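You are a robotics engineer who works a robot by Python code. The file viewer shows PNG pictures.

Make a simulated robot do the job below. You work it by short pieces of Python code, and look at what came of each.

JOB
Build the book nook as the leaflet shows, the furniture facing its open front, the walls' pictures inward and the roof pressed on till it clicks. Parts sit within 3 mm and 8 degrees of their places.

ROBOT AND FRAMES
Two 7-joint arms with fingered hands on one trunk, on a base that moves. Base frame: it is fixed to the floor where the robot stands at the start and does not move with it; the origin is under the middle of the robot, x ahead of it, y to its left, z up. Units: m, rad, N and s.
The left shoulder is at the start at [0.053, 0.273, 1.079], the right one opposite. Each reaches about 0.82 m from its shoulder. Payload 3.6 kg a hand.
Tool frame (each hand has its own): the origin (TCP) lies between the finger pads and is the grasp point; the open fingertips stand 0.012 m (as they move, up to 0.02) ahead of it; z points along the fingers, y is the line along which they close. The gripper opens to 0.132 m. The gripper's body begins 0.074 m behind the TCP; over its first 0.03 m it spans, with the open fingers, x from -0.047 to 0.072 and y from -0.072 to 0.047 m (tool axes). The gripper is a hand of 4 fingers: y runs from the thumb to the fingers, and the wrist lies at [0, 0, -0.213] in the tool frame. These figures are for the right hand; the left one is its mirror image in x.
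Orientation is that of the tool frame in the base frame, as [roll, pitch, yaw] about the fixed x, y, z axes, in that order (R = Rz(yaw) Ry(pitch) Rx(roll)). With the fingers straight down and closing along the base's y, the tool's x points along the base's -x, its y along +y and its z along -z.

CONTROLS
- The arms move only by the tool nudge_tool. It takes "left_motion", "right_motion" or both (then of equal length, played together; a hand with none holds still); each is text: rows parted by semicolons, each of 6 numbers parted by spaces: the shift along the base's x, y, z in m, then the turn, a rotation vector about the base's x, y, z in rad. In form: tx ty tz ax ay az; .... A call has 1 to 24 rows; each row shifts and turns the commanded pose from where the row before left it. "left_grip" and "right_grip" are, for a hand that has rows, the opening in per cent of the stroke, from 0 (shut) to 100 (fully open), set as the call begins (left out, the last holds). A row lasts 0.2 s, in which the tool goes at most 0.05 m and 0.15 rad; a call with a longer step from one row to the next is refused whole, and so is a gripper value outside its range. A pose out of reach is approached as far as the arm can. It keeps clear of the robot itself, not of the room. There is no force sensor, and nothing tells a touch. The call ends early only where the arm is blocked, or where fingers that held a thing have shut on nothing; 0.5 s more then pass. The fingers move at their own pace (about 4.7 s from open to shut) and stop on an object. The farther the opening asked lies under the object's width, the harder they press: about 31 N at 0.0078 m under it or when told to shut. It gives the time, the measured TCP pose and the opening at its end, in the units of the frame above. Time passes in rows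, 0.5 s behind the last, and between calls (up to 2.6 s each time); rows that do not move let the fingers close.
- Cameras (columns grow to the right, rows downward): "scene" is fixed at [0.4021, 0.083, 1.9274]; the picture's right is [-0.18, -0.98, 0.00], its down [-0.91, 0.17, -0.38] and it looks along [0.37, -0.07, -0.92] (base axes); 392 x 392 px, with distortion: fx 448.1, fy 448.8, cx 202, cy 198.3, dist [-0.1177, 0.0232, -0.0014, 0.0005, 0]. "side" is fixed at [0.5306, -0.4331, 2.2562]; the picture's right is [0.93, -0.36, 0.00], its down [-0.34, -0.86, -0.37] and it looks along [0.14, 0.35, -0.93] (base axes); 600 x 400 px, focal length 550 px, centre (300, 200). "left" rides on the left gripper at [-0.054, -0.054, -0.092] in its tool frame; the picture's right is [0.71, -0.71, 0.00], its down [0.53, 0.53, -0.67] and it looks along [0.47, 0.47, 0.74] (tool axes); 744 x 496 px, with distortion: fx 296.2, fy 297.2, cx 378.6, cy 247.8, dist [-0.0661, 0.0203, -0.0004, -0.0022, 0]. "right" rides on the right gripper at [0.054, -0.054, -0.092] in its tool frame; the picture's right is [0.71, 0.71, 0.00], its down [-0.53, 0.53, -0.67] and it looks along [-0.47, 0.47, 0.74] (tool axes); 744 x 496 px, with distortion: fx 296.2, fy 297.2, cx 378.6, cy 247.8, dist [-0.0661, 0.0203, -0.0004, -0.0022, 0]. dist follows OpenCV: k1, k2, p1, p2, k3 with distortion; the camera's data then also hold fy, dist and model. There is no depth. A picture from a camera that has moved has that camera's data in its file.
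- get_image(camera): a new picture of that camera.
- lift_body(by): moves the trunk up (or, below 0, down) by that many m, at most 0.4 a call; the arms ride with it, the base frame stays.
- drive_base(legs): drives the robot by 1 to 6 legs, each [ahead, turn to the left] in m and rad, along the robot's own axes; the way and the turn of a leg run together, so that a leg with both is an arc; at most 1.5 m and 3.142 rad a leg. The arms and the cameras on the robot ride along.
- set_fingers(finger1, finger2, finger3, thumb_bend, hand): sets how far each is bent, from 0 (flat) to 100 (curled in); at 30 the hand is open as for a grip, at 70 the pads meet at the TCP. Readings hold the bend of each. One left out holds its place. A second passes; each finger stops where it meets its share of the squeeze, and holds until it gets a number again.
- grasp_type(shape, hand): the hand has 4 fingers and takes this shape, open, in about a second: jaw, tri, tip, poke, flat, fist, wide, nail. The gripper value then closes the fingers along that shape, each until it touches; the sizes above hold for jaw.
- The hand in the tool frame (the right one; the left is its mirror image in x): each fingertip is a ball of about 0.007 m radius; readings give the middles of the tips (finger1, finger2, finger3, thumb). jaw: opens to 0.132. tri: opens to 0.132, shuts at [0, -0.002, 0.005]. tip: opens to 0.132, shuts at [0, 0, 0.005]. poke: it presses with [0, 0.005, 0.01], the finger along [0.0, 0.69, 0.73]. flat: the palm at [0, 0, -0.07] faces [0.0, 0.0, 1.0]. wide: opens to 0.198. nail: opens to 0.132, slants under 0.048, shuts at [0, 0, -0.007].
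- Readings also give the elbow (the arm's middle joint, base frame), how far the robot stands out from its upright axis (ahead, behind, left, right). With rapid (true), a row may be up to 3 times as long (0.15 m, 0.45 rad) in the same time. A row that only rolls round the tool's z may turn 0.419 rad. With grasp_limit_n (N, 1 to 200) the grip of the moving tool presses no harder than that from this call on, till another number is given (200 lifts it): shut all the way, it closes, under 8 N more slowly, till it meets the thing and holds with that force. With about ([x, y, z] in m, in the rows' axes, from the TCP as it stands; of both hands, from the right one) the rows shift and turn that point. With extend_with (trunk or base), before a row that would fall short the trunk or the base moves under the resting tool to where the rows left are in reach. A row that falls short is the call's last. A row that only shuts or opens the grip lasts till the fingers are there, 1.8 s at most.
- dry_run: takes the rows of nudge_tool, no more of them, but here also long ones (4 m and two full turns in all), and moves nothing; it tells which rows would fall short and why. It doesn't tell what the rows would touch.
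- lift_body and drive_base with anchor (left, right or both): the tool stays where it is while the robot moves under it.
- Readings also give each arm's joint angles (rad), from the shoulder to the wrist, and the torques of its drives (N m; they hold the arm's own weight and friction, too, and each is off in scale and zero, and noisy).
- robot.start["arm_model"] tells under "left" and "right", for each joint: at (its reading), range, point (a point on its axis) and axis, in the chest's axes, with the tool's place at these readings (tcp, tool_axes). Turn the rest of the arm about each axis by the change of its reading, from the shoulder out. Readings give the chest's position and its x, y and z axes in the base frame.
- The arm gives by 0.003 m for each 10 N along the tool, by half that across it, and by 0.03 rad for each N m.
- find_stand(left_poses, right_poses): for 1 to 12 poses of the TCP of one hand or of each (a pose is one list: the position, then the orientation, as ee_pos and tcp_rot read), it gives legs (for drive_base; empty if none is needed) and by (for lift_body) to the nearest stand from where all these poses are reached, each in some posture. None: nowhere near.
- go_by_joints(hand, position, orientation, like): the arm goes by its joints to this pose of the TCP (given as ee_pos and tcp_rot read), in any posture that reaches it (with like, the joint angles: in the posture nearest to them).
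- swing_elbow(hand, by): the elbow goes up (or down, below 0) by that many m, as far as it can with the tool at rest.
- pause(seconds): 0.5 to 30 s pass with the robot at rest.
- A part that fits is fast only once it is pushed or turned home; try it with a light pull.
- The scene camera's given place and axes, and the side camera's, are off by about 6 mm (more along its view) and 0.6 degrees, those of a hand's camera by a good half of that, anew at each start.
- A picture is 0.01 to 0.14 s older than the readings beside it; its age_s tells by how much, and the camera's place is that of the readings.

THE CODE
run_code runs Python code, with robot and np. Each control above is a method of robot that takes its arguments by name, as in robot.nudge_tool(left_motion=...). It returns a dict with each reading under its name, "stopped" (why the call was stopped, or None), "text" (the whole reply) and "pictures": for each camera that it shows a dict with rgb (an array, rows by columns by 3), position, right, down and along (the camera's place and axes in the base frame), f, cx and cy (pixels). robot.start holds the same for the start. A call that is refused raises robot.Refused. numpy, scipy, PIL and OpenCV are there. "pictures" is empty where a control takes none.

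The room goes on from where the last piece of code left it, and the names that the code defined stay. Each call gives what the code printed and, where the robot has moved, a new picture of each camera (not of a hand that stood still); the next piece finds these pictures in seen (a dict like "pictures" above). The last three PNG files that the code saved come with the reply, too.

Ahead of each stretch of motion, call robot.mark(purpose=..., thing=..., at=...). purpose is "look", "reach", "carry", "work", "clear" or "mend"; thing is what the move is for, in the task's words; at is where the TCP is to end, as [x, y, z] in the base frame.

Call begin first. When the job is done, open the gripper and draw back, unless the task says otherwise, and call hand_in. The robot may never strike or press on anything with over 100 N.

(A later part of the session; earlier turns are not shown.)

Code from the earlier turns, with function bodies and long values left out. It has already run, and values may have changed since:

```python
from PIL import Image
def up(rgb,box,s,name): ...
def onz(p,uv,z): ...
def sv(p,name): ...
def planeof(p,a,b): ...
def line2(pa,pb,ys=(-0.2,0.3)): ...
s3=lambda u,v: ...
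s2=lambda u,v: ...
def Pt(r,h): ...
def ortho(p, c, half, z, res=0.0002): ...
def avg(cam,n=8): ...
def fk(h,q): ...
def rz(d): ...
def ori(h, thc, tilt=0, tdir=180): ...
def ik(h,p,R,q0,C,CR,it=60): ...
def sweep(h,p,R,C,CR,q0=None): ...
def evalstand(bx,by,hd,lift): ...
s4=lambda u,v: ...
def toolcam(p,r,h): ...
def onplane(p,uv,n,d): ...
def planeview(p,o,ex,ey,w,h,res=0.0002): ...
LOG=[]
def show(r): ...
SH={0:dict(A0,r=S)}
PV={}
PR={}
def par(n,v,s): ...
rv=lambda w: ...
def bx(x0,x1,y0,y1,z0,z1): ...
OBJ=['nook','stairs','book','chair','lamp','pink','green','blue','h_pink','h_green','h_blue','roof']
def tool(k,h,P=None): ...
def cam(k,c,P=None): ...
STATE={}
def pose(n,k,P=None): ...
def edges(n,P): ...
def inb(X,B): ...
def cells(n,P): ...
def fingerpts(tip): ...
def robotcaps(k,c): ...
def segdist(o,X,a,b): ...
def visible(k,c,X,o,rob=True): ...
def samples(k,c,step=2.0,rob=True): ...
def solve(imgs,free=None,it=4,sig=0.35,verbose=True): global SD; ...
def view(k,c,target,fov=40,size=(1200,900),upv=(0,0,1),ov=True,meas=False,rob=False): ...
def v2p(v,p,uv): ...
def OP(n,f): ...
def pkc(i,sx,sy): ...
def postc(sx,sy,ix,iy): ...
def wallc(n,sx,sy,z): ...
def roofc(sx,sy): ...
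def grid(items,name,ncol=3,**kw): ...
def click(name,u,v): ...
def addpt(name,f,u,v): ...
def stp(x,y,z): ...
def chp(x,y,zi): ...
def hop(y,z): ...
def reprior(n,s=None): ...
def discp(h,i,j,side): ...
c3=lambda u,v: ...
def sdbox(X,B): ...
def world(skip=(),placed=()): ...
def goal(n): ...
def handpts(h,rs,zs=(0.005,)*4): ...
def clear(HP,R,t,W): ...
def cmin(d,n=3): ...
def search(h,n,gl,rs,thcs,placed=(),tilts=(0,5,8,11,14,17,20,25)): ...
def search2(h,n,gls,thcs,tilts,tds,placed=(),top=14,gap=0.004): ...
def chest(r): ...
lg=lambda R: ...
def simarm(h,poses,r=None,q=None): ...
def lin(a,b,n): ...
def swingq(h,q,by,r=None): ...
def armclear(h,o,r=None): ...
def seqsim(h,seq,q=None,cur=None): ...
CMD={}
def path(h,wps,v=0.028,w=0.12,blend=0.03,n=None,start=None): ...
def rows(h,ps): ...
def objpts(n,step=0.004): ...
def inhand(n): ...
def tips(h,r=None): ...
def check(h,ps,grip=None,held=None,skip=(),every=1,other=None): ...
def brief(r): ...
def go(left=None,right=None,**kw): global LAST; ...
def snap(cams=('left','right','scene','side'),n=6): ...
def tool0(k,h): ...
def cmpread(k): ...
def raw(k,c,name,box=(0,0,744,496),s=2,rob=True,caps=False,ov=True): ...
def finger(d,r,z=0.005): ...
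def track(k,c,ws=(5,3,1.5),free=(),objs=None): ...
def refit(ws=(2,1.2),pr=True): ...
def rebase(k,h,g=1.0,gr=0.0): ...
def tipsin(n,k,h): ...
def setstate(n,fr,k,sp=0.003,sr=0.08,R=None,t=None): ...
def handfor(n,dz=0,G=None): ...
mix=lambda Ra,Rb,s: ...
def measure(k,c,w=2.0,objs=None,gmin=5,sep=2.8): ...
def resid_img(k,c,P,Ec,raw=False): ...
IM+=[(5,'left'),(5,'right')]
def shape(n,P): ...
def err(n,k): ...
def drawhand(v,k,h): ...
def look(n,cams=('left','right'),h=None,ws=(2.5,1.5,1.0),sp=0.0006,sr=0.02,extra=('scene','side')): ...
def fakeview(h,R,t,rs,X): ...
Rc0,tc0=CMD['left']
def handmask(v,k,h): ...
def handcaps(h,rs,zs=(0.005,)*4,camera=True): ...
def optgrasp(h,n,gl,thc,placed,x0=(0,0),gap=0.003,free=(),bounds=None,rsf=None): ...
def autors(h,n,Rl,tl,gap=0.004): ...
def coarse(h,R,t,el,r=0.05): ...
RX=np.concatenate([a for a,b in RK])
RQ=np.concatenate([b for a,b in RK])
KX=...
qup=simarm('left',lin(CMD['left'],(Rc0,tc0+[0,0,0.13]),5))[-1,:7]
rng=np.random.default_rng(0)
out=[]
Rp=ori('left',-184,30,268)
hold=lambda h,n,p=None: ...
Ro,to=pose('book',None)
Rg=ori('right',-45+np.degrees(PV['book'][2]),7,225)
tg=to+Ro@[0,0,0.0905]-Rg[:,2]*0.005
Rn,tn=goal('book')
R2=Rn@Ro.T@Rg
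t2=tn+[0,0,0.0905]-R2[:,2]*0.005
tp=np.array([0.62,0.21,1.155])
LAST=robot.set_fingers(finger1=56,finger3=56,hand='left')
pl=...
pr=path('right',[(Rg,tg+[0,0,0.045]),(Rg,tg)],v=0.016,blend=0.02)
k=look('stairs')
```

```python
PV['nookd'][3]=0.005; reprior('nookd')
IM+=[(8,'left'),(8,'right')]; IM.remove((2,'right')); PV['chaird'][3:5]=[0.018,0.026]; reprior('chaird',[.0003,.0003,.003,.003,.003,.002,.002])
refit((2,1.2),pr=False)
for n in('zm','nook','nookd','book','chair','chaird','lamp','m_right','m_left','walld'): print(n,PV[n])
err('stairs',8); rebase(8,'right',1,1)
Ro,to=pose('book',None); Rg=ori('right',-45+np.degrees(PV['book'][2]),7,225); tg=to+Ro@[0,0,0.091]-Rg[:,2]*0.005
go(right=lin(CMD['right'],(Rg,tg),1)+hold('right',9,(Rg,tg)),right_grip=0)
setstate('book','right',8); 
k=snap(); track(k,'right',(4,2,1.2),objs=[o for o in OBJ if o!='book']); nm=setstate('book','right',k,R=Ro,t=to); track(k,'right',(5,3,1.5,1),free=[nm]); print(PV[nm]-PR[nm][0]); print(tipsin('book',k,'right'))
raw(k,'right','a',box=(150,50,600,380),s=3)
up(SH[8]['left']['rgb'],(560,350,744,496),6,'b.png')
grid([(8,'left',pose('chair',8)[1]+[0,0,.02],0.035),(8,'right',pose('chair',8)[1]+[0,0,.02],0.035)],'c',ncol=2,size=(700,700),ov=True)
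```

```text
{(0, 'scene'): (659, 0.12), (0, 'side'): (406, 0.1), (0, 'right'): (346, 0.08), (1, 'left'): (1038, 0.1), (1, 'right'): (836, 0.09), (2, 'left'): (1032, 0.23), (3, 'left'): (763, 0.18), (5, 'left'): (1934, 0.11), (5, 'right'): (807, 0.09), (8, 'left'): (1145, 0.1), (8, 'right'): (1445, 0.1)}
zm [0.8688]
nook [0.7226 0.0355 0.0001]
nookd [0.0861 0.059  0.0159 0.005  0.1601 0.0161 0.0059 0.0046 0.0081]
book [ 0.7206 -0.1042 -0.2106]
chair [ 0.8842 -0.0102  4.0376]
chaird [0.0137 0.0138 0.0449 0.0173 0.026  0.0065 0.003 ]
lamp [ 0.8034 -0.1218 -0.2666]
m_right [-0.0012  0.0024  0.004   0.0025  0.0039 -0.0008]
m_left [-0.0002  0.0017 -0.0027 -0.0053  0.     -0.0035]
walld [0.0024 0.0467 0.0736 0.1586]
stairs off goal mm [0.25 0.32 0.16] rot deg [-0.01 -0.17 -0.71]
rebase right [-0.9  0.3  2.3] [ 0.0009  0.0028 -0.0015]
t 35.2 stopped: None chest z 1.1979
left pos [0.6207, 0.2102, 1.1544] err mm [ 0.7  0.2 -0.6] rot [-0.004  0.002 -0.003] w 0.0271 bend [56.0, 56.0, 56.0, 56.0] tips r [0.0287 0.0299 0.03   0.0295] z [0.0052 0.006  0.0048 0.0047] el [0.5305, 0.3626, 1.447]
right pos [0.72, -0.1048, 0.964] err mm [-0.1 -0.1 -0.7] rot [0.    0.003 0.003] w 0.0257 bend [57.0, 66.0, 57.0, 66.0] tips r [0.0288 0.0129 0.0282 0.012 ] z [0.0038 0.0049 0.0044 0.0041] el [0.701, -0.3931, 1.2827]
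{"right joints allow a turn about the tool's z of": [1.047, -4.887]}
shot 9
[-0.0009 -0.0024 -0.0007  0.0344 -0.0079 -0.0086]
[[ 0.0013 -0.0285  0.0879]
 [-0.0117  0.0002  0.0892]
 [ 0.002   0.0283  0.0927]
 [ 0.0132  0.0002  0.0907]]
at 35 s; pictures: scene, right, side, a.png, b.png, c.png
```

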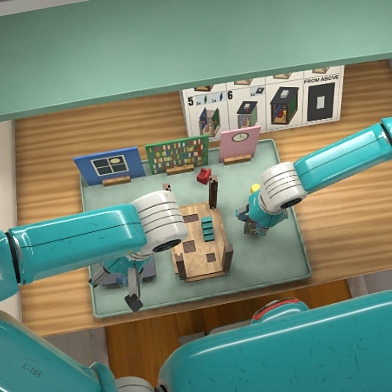

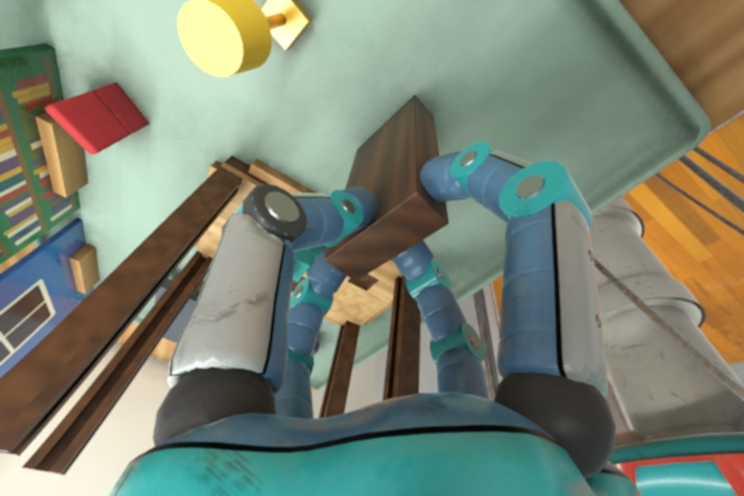

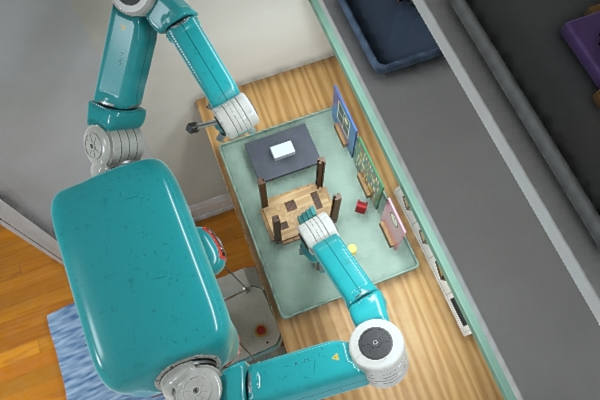

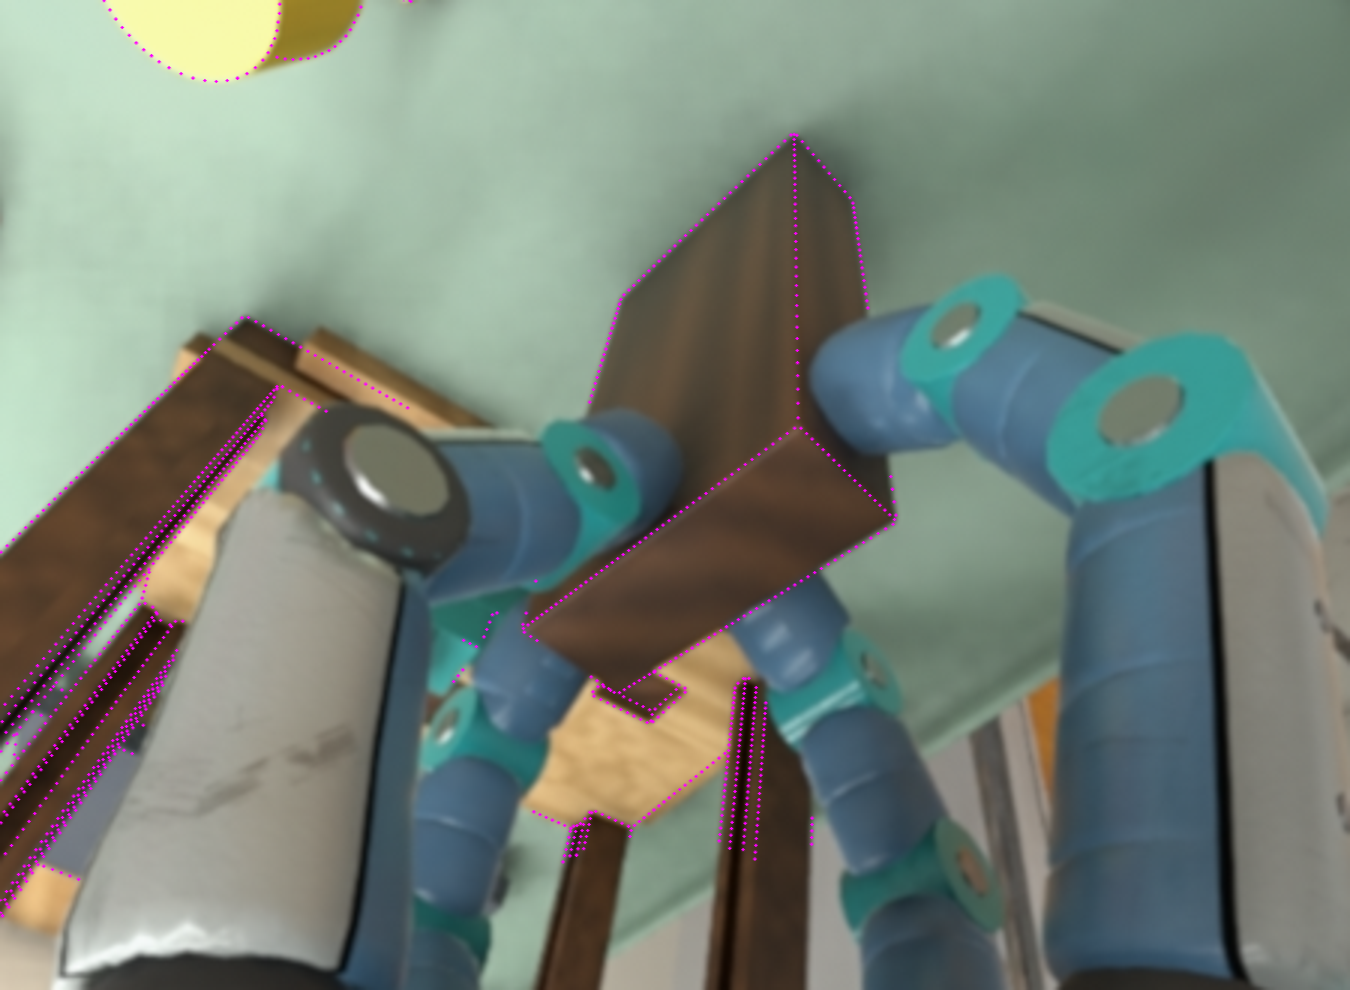

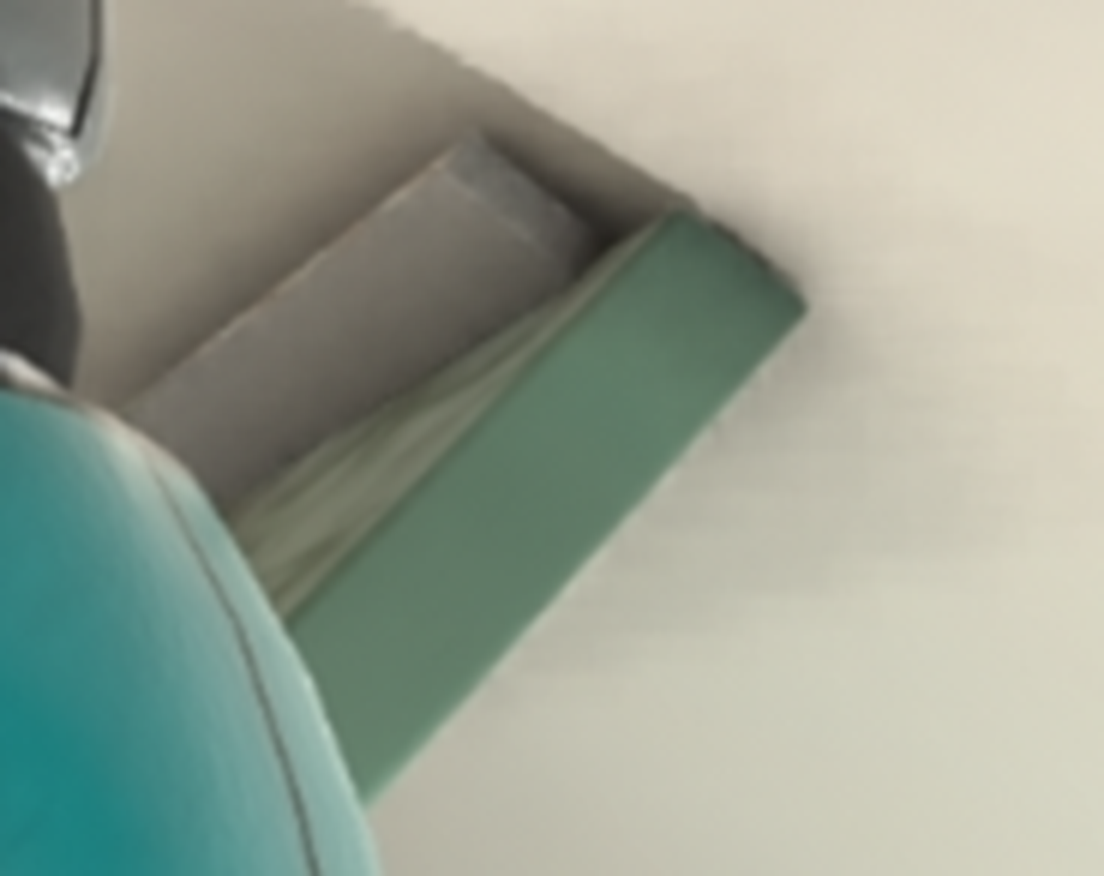

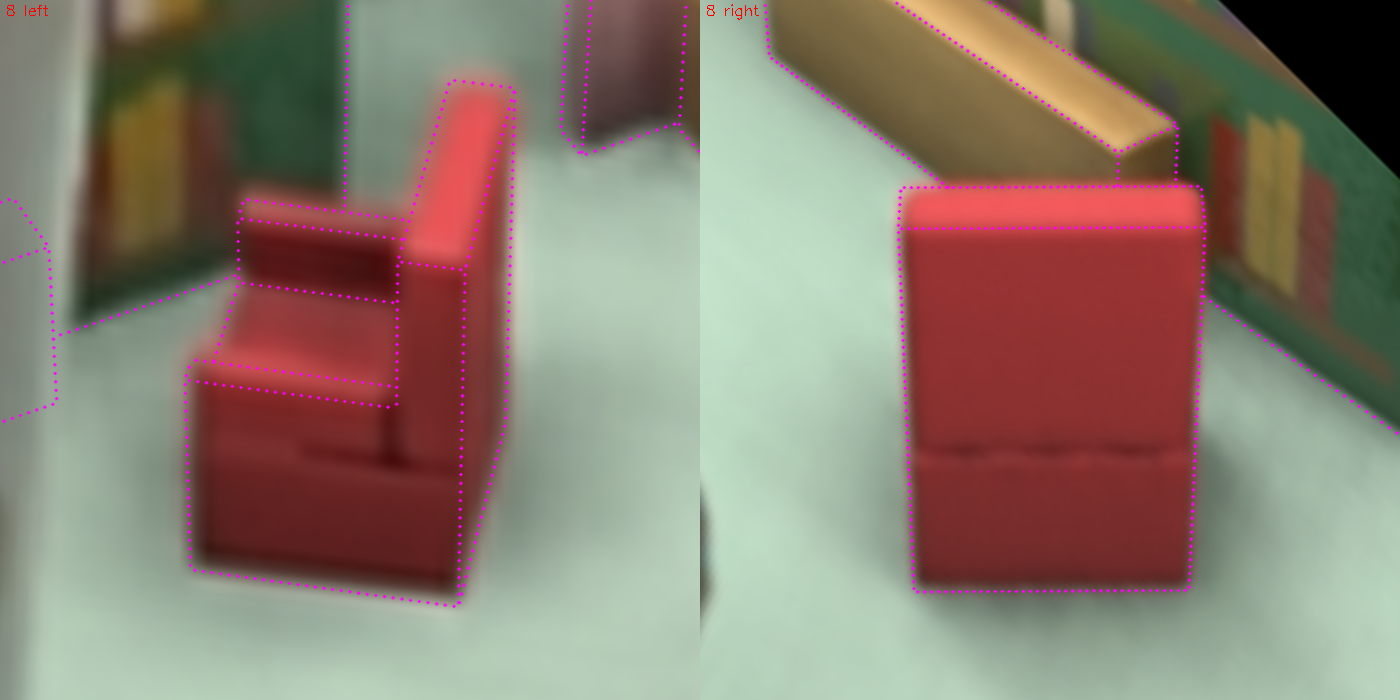

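```python
c6=lambda u,v:(560+(u+.5)/6-.5,350+(v+.5)/6-.5); cl=cam(8,'left'); cs,cd=cam(0,'scene'),cam(0,'side')
print(onplane(cl,c6(678,207),(0,1,0),0.465),onplane(cl,c6(807,305),(0,1,0),0.465))
line2(planeof(cs,s3(0,364),s3(1170,176)),planeof(cl,c6(678,207),c6(285,622)))
line2(planeof(cd,s2(617,0),s2(1000,797)),planeof(cl,c6(678,207),c6(285,622)))
print('left wall',onz(cl,(443,2),0.866),onz(cl,(430,240),0.866))
rebase(9,'right',0.5,0.5); Rg,tg=CMD['right']; R2,t2=handfor('book'); print(t2,np.degrees(np.arccos(-R2[2,2])))
ps=path('right',[(Rg,tg+[0,0,0.04]),(mix(Rg,R2,0.2),(0.722,-0.07,1.055)),(mix(Rg,R2,0.7),(0.735,0.02,1.06)),(R2,t2+[-0.004,0,0.06]),(R2,t2+[0,0,0.04]),(R2,t2+[0,0,0.014])],v=0.022,blend=0.02)
check('right',ps,held='book')
print(robot.dry_run(right_motion=rows('right',ps))['text'])
```

```text
[0.8538 0.465  1.2794] [0.8537 0.465  1.2975]
[ 0.8666 -0.2     1.2828]
[0.8686 0.3    1.2818]
[ 0.8643 -0.2     1.2825]
[0.8681 0.3    1.2817]
left wall [0.5675 0.4735 0.866 ] [0.9722 0.4762 0.866 ]
rebase right [ 0.5  0.3 -0.6] [0.0008 0.0026 0.0026]
[0.7797 0.0493 0.9741] 5.69706561369318
0 [ 0.72  -0.104  0.973] el [ 0.699 -0.393  1.287] [('lamp', 59.0), ('nook', 62.7), ('stairs', 73.2)] [('table', 9.3), ('nook', 54.5)]
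1 [ 0.72  -0.104  0.99 ] el [ 0.697 -0.396  1.297] [('nook', 65.8), ('lamp', 68.7), ('stairs', 84.0)] [('table', 26.2), ('nook', 55.2)]
2 [ 0.721 -0.099  1.01 ] el [ 0.694 -0.393  1.308] [('nook', 63.6), ('lamp', 82.9), ('stairs', 93.8)] [('table', 46.8), ('nook', 57.9)]
3 [ 0.721 -0.088  1.029] el [ 0.693 -0.385  1.317] [('nook', 59.2), ('lamp', 99.2), ('stairs', 101.7)] [('stairs', 61.1), ('nook', 62.6)]
4 [ 0.722 -0.074  1.046] el [ 0.691 -0.375  1.324] [('nook', 54.0), ('shelf', 105.7), ('stairs', 110.5)] [('stairs', 51.0), ('nook', 62.2)]
5 [ 0.724 -0.057  1.055] el [ 0.692 -0.359  1.326] [('nook', 47.4), ('shelf', 101.5), ('fore', 113.5)] [('stairs', 39.4), ('nook', 55.4)]
6 [ 0.727 -0.035  1.057] el [ 0.693 -0.338  1.323] [('nook', 43.2), ('shelf', 96.8), ('arm', 98.8)] [('stairs', 28.1), ('nook', 52.6)]
7 [ 0.73  -0.013  1.058] el [ 0.692 -0.317  1.319] [('nook', 39.6), ('arm', 84.0), ('shelf', 92.1)] [('stairs', 27.8), ('nook', 52.0)]
8 [0.734 0.008 1.059] el [ 0.691 -0.296  1.314] [('nook', 38.2), ('arm', 72.0), ('shelf', 86.7)] [('stairs', 28.0), ('nook', 50.4)]
9 [0.744 0.025 1.054] el [ 0.689 -0.278  1.306] [('nook', 37.5), ('arm', 70.6), ('shelf', 76.3)] [('stairs', 23.5), ('nook', 42.2)]
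10 [0.759 0.037 1.045] el [ 0.688 -0.263  1.294] [('nook', 26.9), ('shelf', 61.4), ('fore', 73.5)] [('stairs', 14.0), ('nook', 30.0)]
11 [0.772 0.046 1.032] el [ 0.687 -0.25   1.281] [('nook', 12.9), ('shelf', 51.0), ('fore', 63.2)] [('stairs', 5.6), ('nook', 14.5)]
12 [0.779 0.049 1.014] el [ 0.687 -0.244  1.268] [('nook', 6.5), ('shelf', 53.0), ('fore', 65.2)] [('nook', 7.4), ('stairs', 12.7)]
13 [0.78  0.049 0.997] el [ 0.688 -0.243  1.259] [('nook', 5.5), ('stairs', 51.2), ('shelf', 62.1)] [('nook', 6.6), ('stairs', 13.6)]
14 [0.78  0.049 0.988] el [ 0.688 -0.242  1.254] [('nook', 5.5), ('stairs', 43.4), ('shelf', 67.7)] [('nook', 6.6), ('stairs', 13.6)]
q [ 1.78  0.13 -1.54  1.15 -1.33  1.26  1.37] q7 range 1.37 1.92 q6 max 1.31 q3 min -1.65
every row is in reach
right fingertips at the last pose, as now bent (base frame): [[0.779, 0.02, 0.981], [0.766, 0.049, 0.982], [0.779, 0.077, 0.986], [0.791, 0.049, 0.984]]
at 35 s; pictures: scene, side
```

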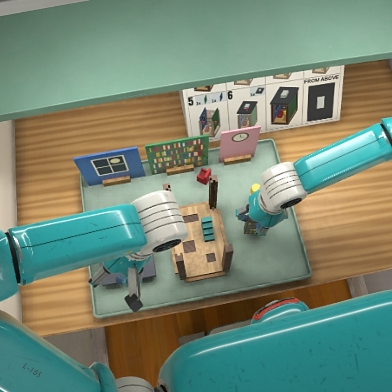

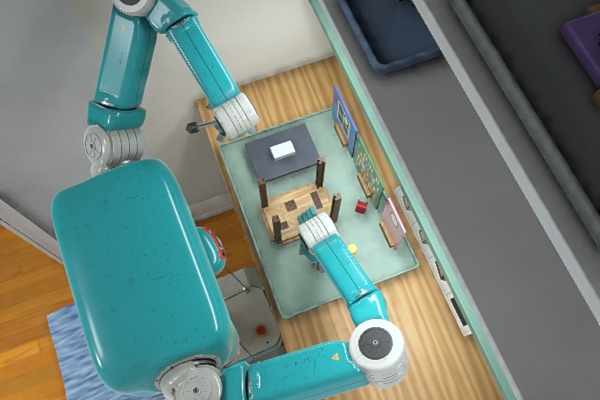

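```python
ps=path('right',[(Rg,tg+[0,0,0.04]),(mix(Rg,R2,0.2),(0.722,-0.07,1.055)),(mix(Rg,R2,0.7),(0.738,0.02,1.06)),(R2,t2+[-0.006,0,0.078]),(R2,t2+[-0.001,0,0.045]),(R2,t2+[0,0,0.009])],v=0.02,blend=0.018)
check('right',ps,held='book',every=2)
robot.mark(purpose="carry",thing="bookcase",at=list(t2))
go(right=ps)
k=look('book',ws=(6,4,2.5,1.5,1),sp=0.003,sr=0.05); rebase(k,'right',0); tn=goal('book')[1]
grid([(k,'left',tn+[0,0,.01],0.04),(k,'right',tn,0.04)],'a',ncol=2,size=(800,800),ov=True,rob=True)
```

```text
0 [ 0.72  -0.104  0.972] el [ 0.7   -0.393  1.287] [('lamp', 58.6), ('nook', 62.6), ('stairs', 72.7)] [('table', 8.5), ('nook', 54.5)]
2 [ 0.721 -0.101  1.007] el [ 0.695 -0.395  1.306] [('nook', 64.2), ('lamp', 80.0), ('stairs', 92.4)] [('table', 43.0), ('nook', 57.6)]
4 [ 0.722 -0.08   1.041] el [ 0.692 -0.379  1.322] [('nook', 56.2), ('shelf', 107.3), ('stairs', 107.9)] [('stairs', 55.1), ('nook', 65.0)]
6 [ 0.726 -0.047  1.056] el [ 0.692 -0.35   1.324] [('nook', 45.4), ('shelf', 98.7), ('arm', 107.9)] [('stairs', 33.4), ('nook', 53.0)]
8 [ 0.733 -0.008  1.058] el [ 0.692 -0.311  1.317] [('nook', 37.3), ('arm', 81.7), ('shelf', 88.9)] [('stairs', 27.8), ('nook', 49.8)]
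10 [0.748 0.027 1.058] el [ 0.688 -0.275  1.306] [('nook', 38.7), ('arm', 70.8), ('shelf', 71.5)] [('stairs', 26.9), ('nook', 38.7)]
12 [0.773 0.048 1.044] el [ 0.685 -0.249  1.287] [('nook', 12.2), ('shelf', 46.3), ('fore', 58.5)] [('nook', 13.0), ('stairs', 15.1)]
14 [0.779 0.049 1.006] el [ 0.687 -0.244  1.264] [('nook', 6.2), ('shelf', 56.7), ('stairs', 60.0)] [('nook', 7.2), ('stairs', 12.9)]
16 [0.78  0.049 0.983] el [ 0.688 -0.242  1.251] [('nook', 5.5), ('stairs', 39.0), ('shelf', 71.2)] [('nook', 4.0), ('stairs', 13.6)]
q [ 1.77  0.13 -1.54  1.14 -1.34  1.25  1.37] q7 range 1.37 1.92 q6 max 1.34 q3 min -1.65
t 39.0 stopped: None chest z 1.1979
left pos [0.6208, 0.2102, 1.1544] err mm [ 0.8  0.2 -0.6] rot [-0.004  0.002 -0.003] w 0.0271 bend [56.0, 56.0, 56.0, 56.0] tips r [0.0287 0.0299 0.03   0.0295] z [0.0052 0.006  0.0048 0.0047] el [0.5305, 0.3626, 1.447]
right pos [0.7785, 0.0487, 0.9819] err mm [-1.2 -0.6 -1.2] rot [-0.    -0.005  0.   ] w 0.0257 bend [57.0, 66.0, 57.0, 66.0] tips r [0.0288 0.0129 0.0282 0.012 ] z [0.0038 0.0049 0.0044 0.0041] el [0.6916, -0.2441, 1.2498]
{"right joints allow a turn about the tool's z of": [1.571, -4.363]}
shot 10
{(10, 'left'): (898, 0.11), (10, 'right'): (1727, 0.14)}
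moved in right [ 0.18 -0.98 -0.19] [ 0.48 -0.   -0.15] sd [0.12 0.11 0.1  1.16 1.46 2.76]
book off goal mm [ 1.41 -0.8   8.79] rot deg [-0.11 -0.65  0.05]
rebase right [ 0.2 -0.4 -0.4] [-0.0018 -0.0026 -0.0011]
at 39 s; pictures: scene, right, side, a.png
```

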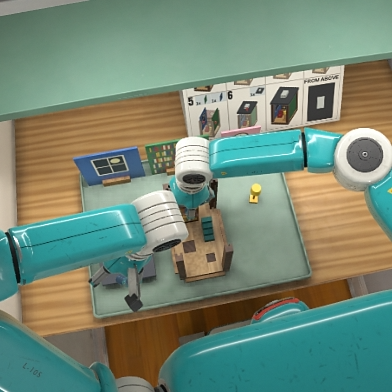

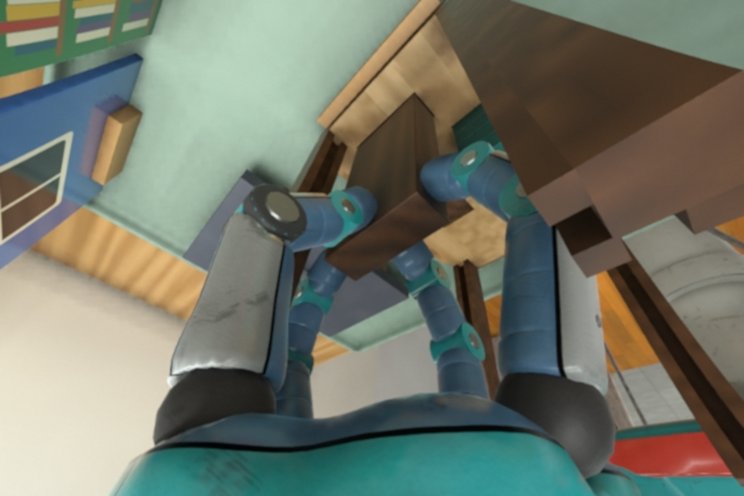

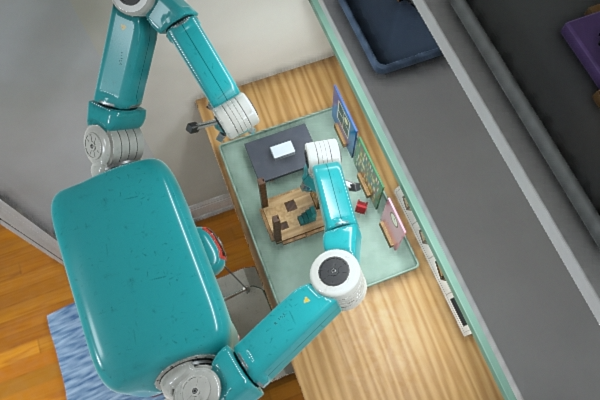

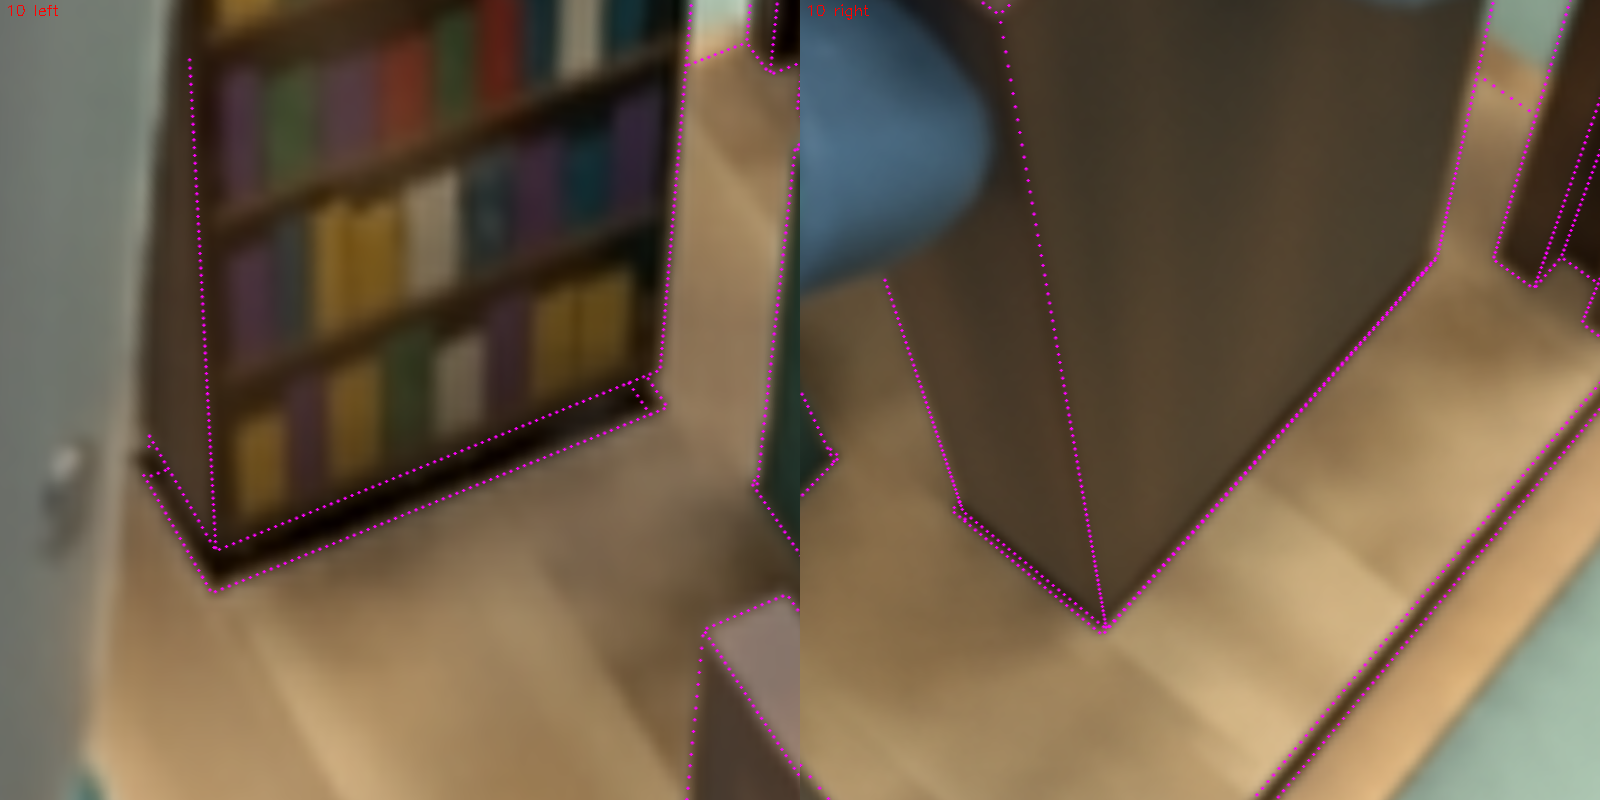

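```python
def step(n,k,dzs,rot=1.0,off=(0,0,0),G=None,**kw):
    h=STATE[n][0]; rebase(k,h,1,1); Rl,tl=inhand(n); Rn,tn=goal(n) if G is None else G; R=mix(CMD[h][0],Rn@Rl.T,rot); t=tn-R@tl+off
    return go(**{h:[(R,t+[0,0,z]) for z in dzs]},**kw)
step('book',k,(0.0075,0.0062),rot=0.5)
k=look('book',extra=()); rebase(k,'right',0)
```

```text
rebase right [ 0.2 -0.4 -0.4] [-0.0018 -0.0026 -0.0011]
t 39.6 stopped: None chest z 1.1979
left pos [0.6207, 0.2103, 1.1544] err mm [ 0.7  0.3 -0.6] rot [-0.004  0.002 -0.003] w 0.0271 bend [56.0, 56.0, 56.0, 56.0] tips r [0.0287 0.0299 0.03   0.0295] z [0.0052 0.006  0.0048 0.0047] el [0.5305, 0.3626, 1.447]
right pos [0.778, 0.049, 0.981] err mm [-1.  -0.6  0.9] rot [ 0.001 -0.008  0.002] w 0.0257 bend [57.0, 66.0, 57.0, 66.0] tips r [0.0288 0.0129 0.0282 0.012 ] z [0.0038 0.0049 0.0044 0.0041] el [0.688, -0.2443, 1.25]
{"right joints allow a turn about the tool's z of": [1.571, -4.363]}
shot 11
{(11, 'left'): (888, 0.11), (11, 'right'): (1635, 0.14)}
moved in right [-0.55  1.13  0.17] [-0.59 -0.25  0.35] sd [0.08 0.09 0.09 1.06 1.06 2.73]
book off goal mm [-0.9   1.03  6.24] rot deg [ 0.23 -0.06 -0.28]
rebase right [-0.4  0.4  0.2] [ 0.0005 -0.0063 -0.0002]
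at 40 s; pictures: scene, side
```

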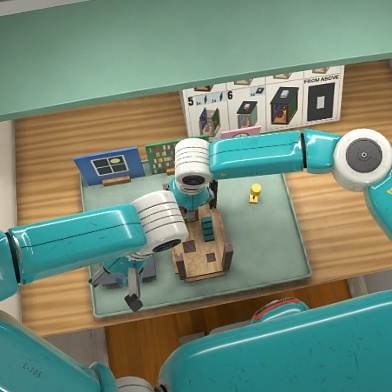

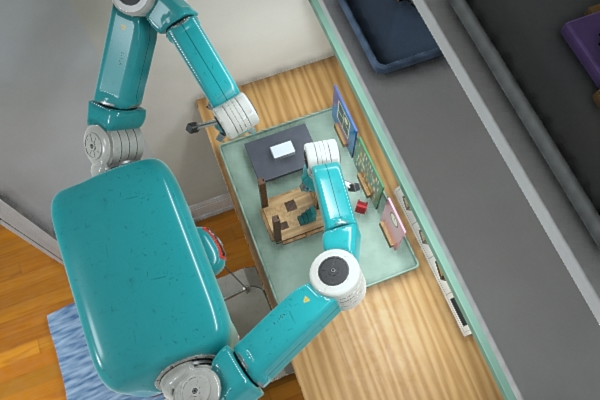

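```python
def diffim(ka,kb,c,box,s=4):
    a=SH[ka][c]['rgb'].astype(float).mean(2); b=SH[kb][c]['rgb'].astype(float).mean(2)
    im=Image.fromarray((np.stack([a,b,b],-1)*1.6).clip(0,255).astype(np.uint8)).crop(box); return np.array(im.resize((im.width*s,im.height*s),Image.BICUBIC))
k=look('book',extra=())
sv(np.hstack([diffim(9,10,'right',(310,80,470,290)),diffim(10,11,'right',(310,80,470,290)),diffim(11,12,'right',(310,80,470,290))]),'b.png')
grid([(k,'left',tn+[0,0,.01],0.04),(k,'right',tn,0.04)],'a',ncol=2,size=(800,800),ov=True,rob=True)
```

```text
shot 12
{(12, 'left'): (887, 0.11), (12, 'right'): (1634, 0.14)}
moved in right [-0.02  0.03  0.  ] [-0.02 -0.01  0.  ] sd [0.07 0.09 0.09 1.04 1.05 2.7 ]
book off goal mm [-0.92  1.05  6.24] rot deg [ 0.24 -0.05 -0.28]
at 40 s; pictures: b.png, a.png
```

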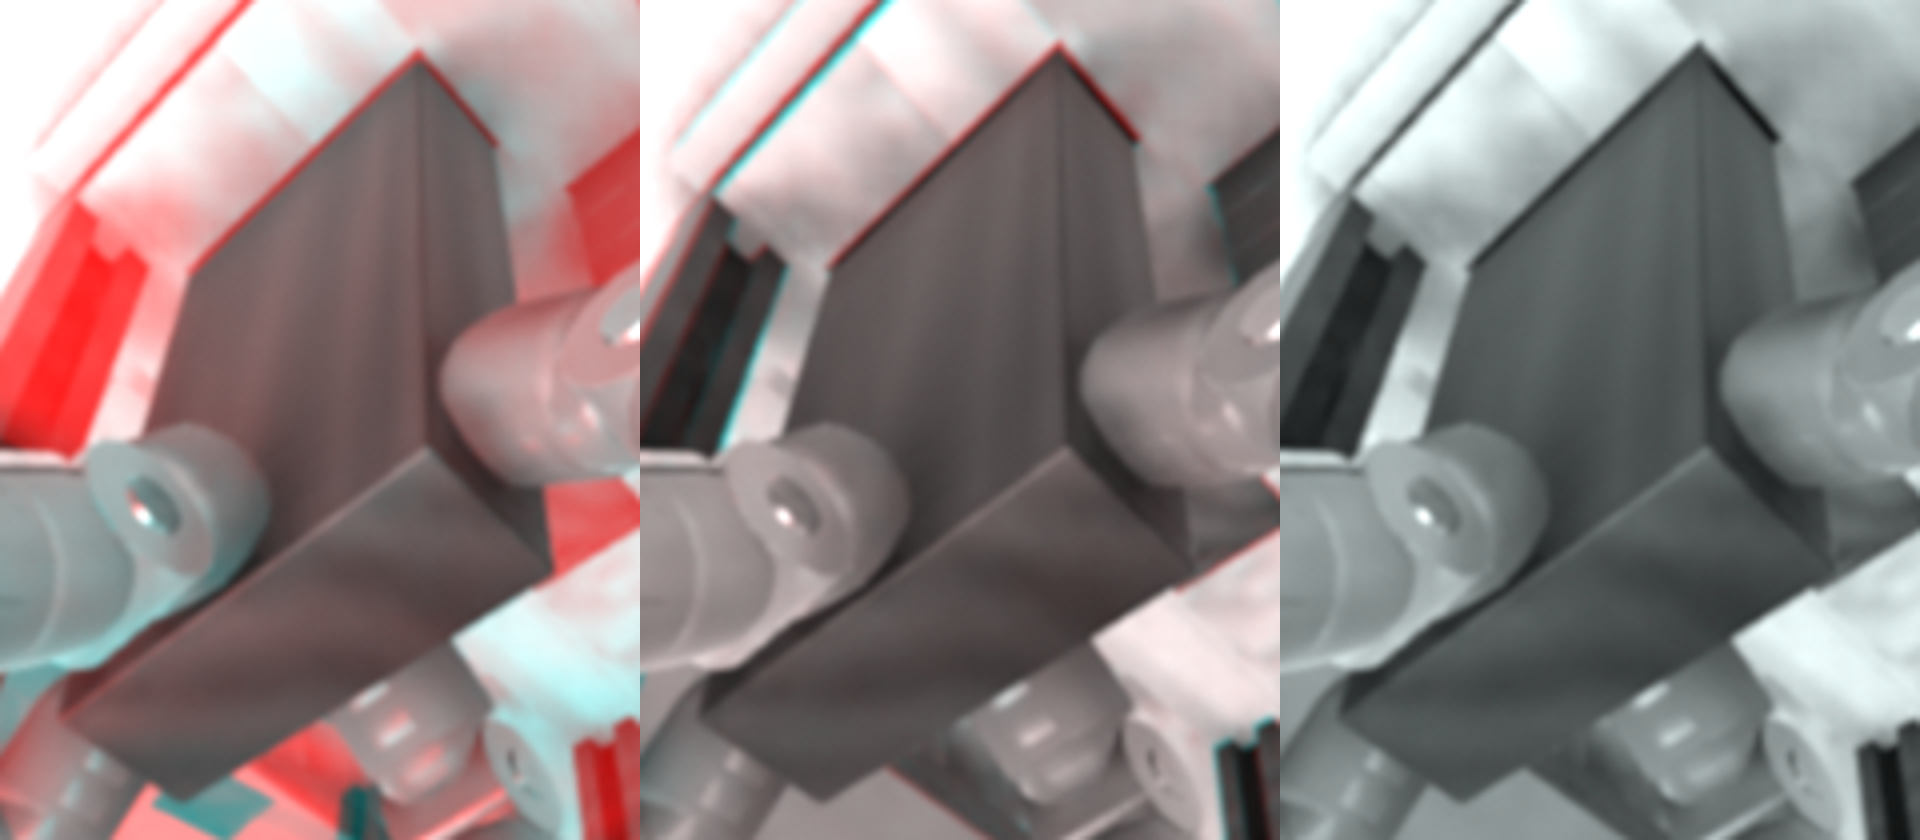

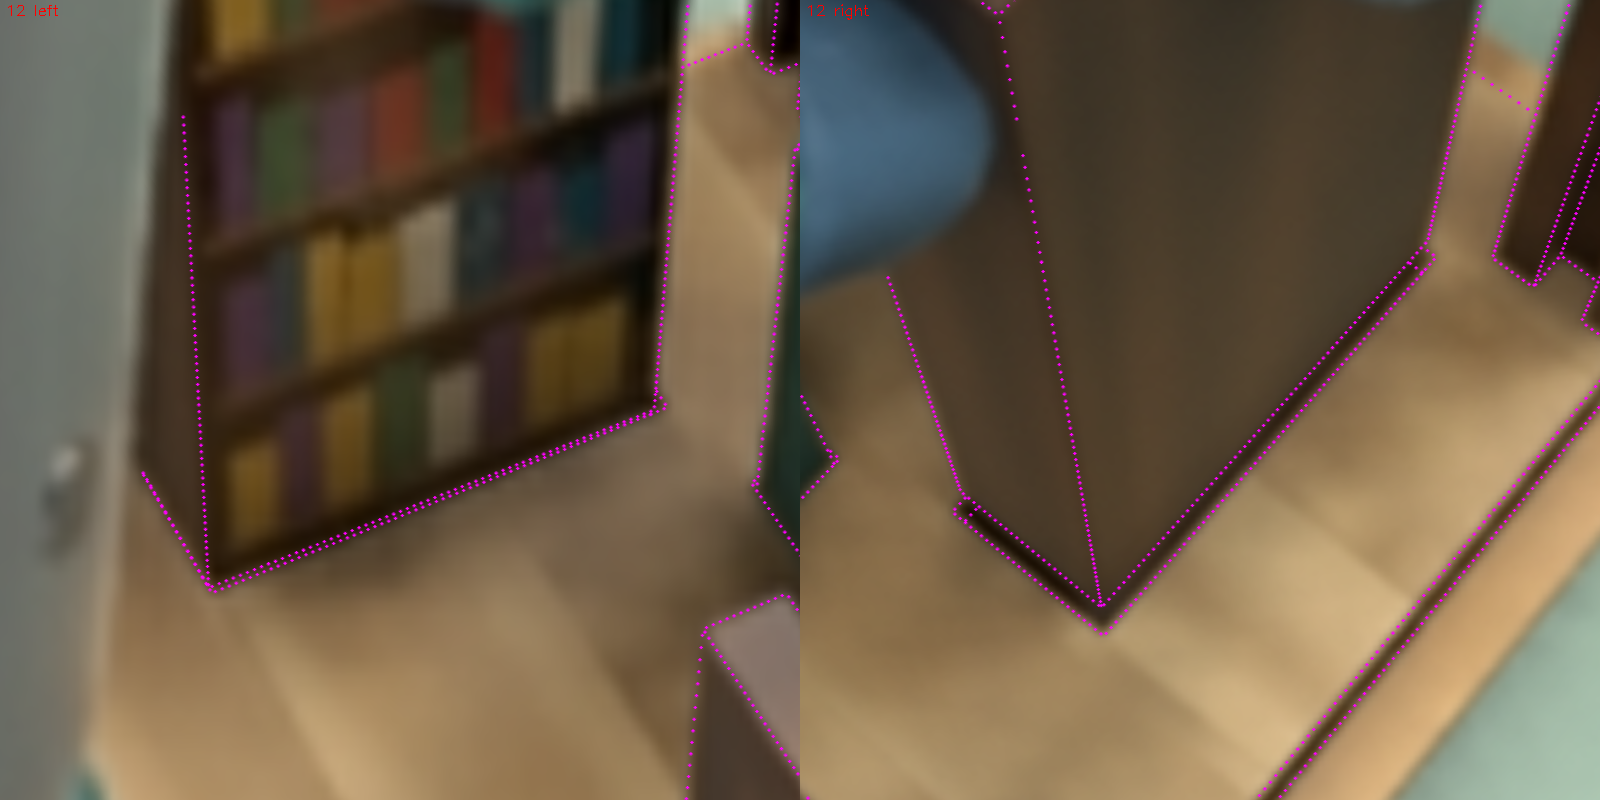

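```python
step('book',k,(0.0059,0.0056),rot=0.0,off=(-0.0001,0.0001,0))
k=look('book',extra=(),ws=(1.0,),sp=0.0001,sr=0.001); rebase(k,'right',0)
```

```text
rebase right [-0.4  0.4  0.2] [ 0.0005 -0.0063 -0.0002]
t 40.3 stopped: None chest z 1.1979
left pos [0.6207, 0.2103, 1.1544] err mm [ 0.7  0.3 -0.6] rot [-0.004  0.002 -0.003] w 0.0271 bend [56.0, 56.0, 56.0, 56.0] tips r [0.0287 0.0299 0.03   0.0295] z [0.0052 0.006  0.0048 0.0047] el [0.5305, 0.3626, 1.447]
right pos [0.7786, 0.0488, 0.9795] err mm [-0.9 -0.2 -0.1] rot [0.001 0.011 0.   ] w 0.0257 bend [57.0, 66.0, 57.0, 66.0] tips r [0.0288 0.0129 0.0282 0.012 ] z [0.0038 0.0049 0.0044 0.0041] el [0.6942, -0.2453, 1.2485]
{"right joints allow a turn about the tool's z of": [1.571, -4.363]}
shot 13
{(13, 'left'): (902, 0.11), (13, 'right'): (1626, 0.15)}
moved in right [-0.06  0.04  0.02] [-0.   -0.02  0.01] sd [0.06 0.06 0.07 0.67 0.72 0.94]
book off goal mm [-0.75  0.28  5.53] rot deg [ 0.29  0.5  -0.27]
rebase right [ 0.3  0.1 -0.1] [0.0005 0.0094 0.0003]
at 40 s; pictures: scene, side
```

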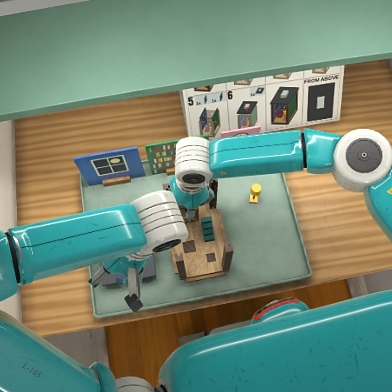

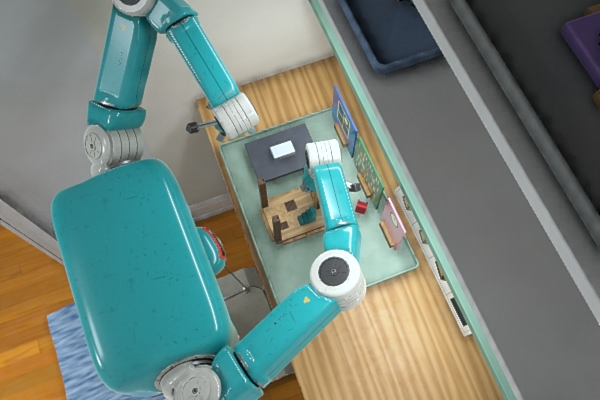

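```python
for c,r in LOG: print(r['time'],np.array(r['left_joint angles']),np.array(r['right_joint angles']),r['right_tcp_rot'],r['right_joint torques'])
for kk in (8,9,10,11,13):
    R,t=tool(kk,'right'); print(kk,t,lg(R@tool(10,'right')[0].T),'cmd',SH[kk]['cmd']['right'][1],lg(SH[kk]['cmd']['right'][0]@tool(10,'right')[0].T))
print(LAST['text'])
```

```text
11.7 [ 1.857  1.054 -2.115  1.751 -1.382  0.752 -1.473] [ 2.025  0.953 -1.613  1.894 -1.073  1.388  2.826] [3.141, -0.003, -3.101] [12.07, 1.44, 5.91, -1.81, 0.08, 0.07, -0.14]
14.2 [ 1.768  0.831 -2.166  1.567 -1.51   0.771 -1.34 ] [ 2.025  0.953 -1.613  1.894 -1.073  1.388  2.826] [3.141, -0.003, -3.101] [12.22, 1.54, 5.81, -1.89, 0.1, 0.09, -0.13]
20.4 [ 2.053  0.651 -2.     2.061 -1.609  0.773 -1.379] [ 2.025  0.953 -1.613  1.894 -1.073  1.388  2.826] [3.141, -0.003, -3.101] [12.12, 1.53, 6.07, -1.88, 0.07, 0.07, -0.1]
22.2 [ 1.957  0.557 -2.065  2.026 -1.799  0.731 -1.251] [ 2.025  0.953 -1.613  1.894 -1.073  1.388  2.826] [3.141, -0.003, -3.101] [12.09, 1.76, 6.19, -1.72, 0.11, 0.07, -0.15]
23.6 [ 1.941  0.543 -2.07   2.019 -1.834  0.738 -1.225] [ 2.025  0.953 -1.613  1.894 -1.073  1.388  2.826] [3.141, -0.003, -3.101] [12.53, 1.99, 6.02, -1.83, 0.08, 0.05, -0.1]
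28.6 [ 2.379  1.138 -1.888  2.353 -1.072  1.646 -2.642] [ 2.026  0.953 -1.613  1.894 -1.073  1.388  2.826] [3.141, -0.003, -3.101] [12.04, 1.98, 6.1, -1.8, 0.09, 0.03, -0.13]
32.8 [ 2.381  1.138 -1.888  2.349 -1.07   1.646 -2.641] [ 1.74   0.627 -1.651  1.972 -1.573  1.11   1.936] [-3.078, 0.102, -1.775] [13.57, 3.47, 6.51, -0.19, 0.03, 0.03, -0.1]
35.2 [ 2.381  1.138 -1.888  2.349 -1.07   1.646 -2.641] [ 1.737  0.625 -1.655  1.965 -1.574  1.108  1.93 ] [-3.078, 0.102, -1.775] [13.29, 2.43, 6.6, -0.22, 0.04, 0.0, -0.11]
39.0 [ 2.381  1.138 -1.888  2.349 -1.07   1.646 -2.641] [ 1.77   0.134 -1.534  1.166 -1.353  1.257  1.391] [-3.108, 0.095, -1.573] [15.08, 4.29, 5.88, -0.73, 0.01, -0.08, -0.09]
39.6 [ 2.381  1.138 -1.888  2.349 -1.07   1.646 -2.641] [ 1.766  0.131 -1.536  1.168 -1.356  1.253  1.396] [-3.108, 0.095, -1.573] [14.54, 4.23, 6.14, -0.49, -0.01, -0.11, -0.05]
40.3 [ 2.381  1.138 -1.888  2.349 -1.07   1.646 -2.641] [ 1.761  0.131 -1.532  1.157 -1.349  1.258  1.382] [-3.121, 0.096, -1.576] [14.79, 4.06, 6.3, -1.03, 0.11, 0.04, -0.17]
8 [ 0.7191 -0.1044  0.966 ] [ 0.0056 -0.0335 -0.2036] cmd [ 0.72   -0.1047  0.9637] [ 0.005  -0.0364 -0.2021]
9 [ 0.7207 -0.1043  0.9641] [ 0.0059 -0.0333 -0.2041] cmd [ 0.7201 -0.1047  0.9647] [ 0.0053 -0.0359 -0.2067]
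10 [0.7799 0.0489 0.9827] [0. 0. 0.] cmd [0.7797 0.0493 0.9831] [0.0018 0.0026 0.0011]
11 [0.7787 0.05   0.9803] [ 0.0014 -0.0006 -0.0006] cmd [0.779  0.0496 0.9801] [ 0.0009  0.0057 -0.0004]
13 [0.7798 0.0491 0.9796] [ 0.0019  0.0088 -0.0003] cmd [0.7795 0.049  0.9796] [ 0.0014 -0.0006 -0.0006]
time: 40.3
left_ee_pos: [0.6207, 0.2103, 1.1544]
left_tcp_rot: [-2.744, -0.344, 0.642]
left_width: 0.0271
left_shape: fingers
left_bend: [56.0, 56.0, 56.0, 56.0]
left_fingertips: [[-0.0287, -0.0006, 0.0052], [-0.0003, 0.0299, 0.006], [0.03, 0.0008, 0.0048], [-0.0001, -0.0295, 0.0047]]
left_joint angles: [2.381, 1.138, -1.888, 2.349, -1.07, 1.646, -2.641]
left_joint torques: [8.37, 0.55, 3.72, -2.45, -0.08, 0.32, -0.05]
left_elbow: [0.5305, 0.3626, 1.447]
right_ee_pos: [0.7786, 0.0488, 0.9795]
right_tcp_rot: [-3.121, 0.096, -1.576]
right_width: 0.0257
right_shape: jaw
right_bend: [57.0, 66.0, 57.0, 66.0]
right_fingertips: [[0.0288, -0.0002, 0.0038], [0.0001, 0.0129, 0.0049], [-0.0282, -0.0007, 0.0044], [-0.0001, -0.012, 0.0041]]
right_joint angles: [1.761, 0.131, -1.532, 1.157, -1.349, 1.258, 1.382]
right_joint torques: [14.79, 4.06, 6.3, -1.03, 0.11, 0.04, -0.17]
right_elbow: [0.6942, -0.2453, 1.2485]
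right joints allow a turn about the tool's z of: [1.571, -4.363]
trunk travel left (down, up): [-0.475, 0.2]
robot x, y, heading: [0.346, -0.078, 0.043]
stands out: [0.513, 0.259, 0.502, 0.352]
chest position: [0.3457, -0.0772, 1.1979]
chest axes: [[0.999, 0.0416, -0.0157], [-0.0416, 0.9991, -0.0001], [0.0157, 0.0007, 0.9999]]
at 40 s; pictures: none, as the robot has not moved
```

```python
step('book',k,(0.0055,0.0052,0.004,0.0028),rot=0.0)
k=look('book',extra=(),ws=(1.5,1.0,),sp=0.0002,sr=0.002); rebase(k,'right',0); print(LAST['right_joint torques'])
grid([(k,'left',tn+[0,0,.01],0.04),(k,'right',tn,0.04)],'a',ncol=2,size=(700,700),ov=True,rob=True)
```

```text
rebase right [ 0.3  0.1 -0.1] [0.0005 0.0094 0.0003]
t 41.4 stopped: None chest z 1.1979
left pos [0.6207, 0.2104, 1.1543] err mm [ 0.7  0.4 -0.7] rot [-0.004  0.002 -0.003] w 0.0271 bend [56.0, 56.0, 56.0, 56.0] tips r [0.0287 0.0299 0.03   0.0295] z [0.0052 0.006  0.0048 0.0047] el [0.5305, 0.3626, 1.447]
right pos [0.7788, 0.0496, 0.9777] err mm [-1.7  0.8  0.9] rot [0.001 0.002 0.   ] w 0.0257 bend [57.0, 66.0, 57.0, 66.0] tips r [0.0288 0.0129 0.0282 0.012 ] z [0.0038 0.0049 0.0044 0.0041] el [0.6914, -0.2418, 1.2491]
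{"right joints allow a turn about the tool's z of": [1.571, -4.363]}
shot 14
{(14, 'left'): (872, 0.11), (14, 'right'): (1403, 0.13)}
moved in right [-0.02 -0.06  0.02] [ 0.04 -0.01  0.  ] sd [0.1  0.11 0.09 1.12 1.12 1.66]
book off goal mm [-0.25  0.49  3.32] rot deg [ 0.29  0.47 -0.28]
rebase right [-0.3  0.5  0.5] [-0.0003  0.0002 -0.    ]
[14.12, 4.57, 5.96, -0.22, -0.01, -0.12, -0.08]
at 41 s; pictures: scene, side, a.png
```

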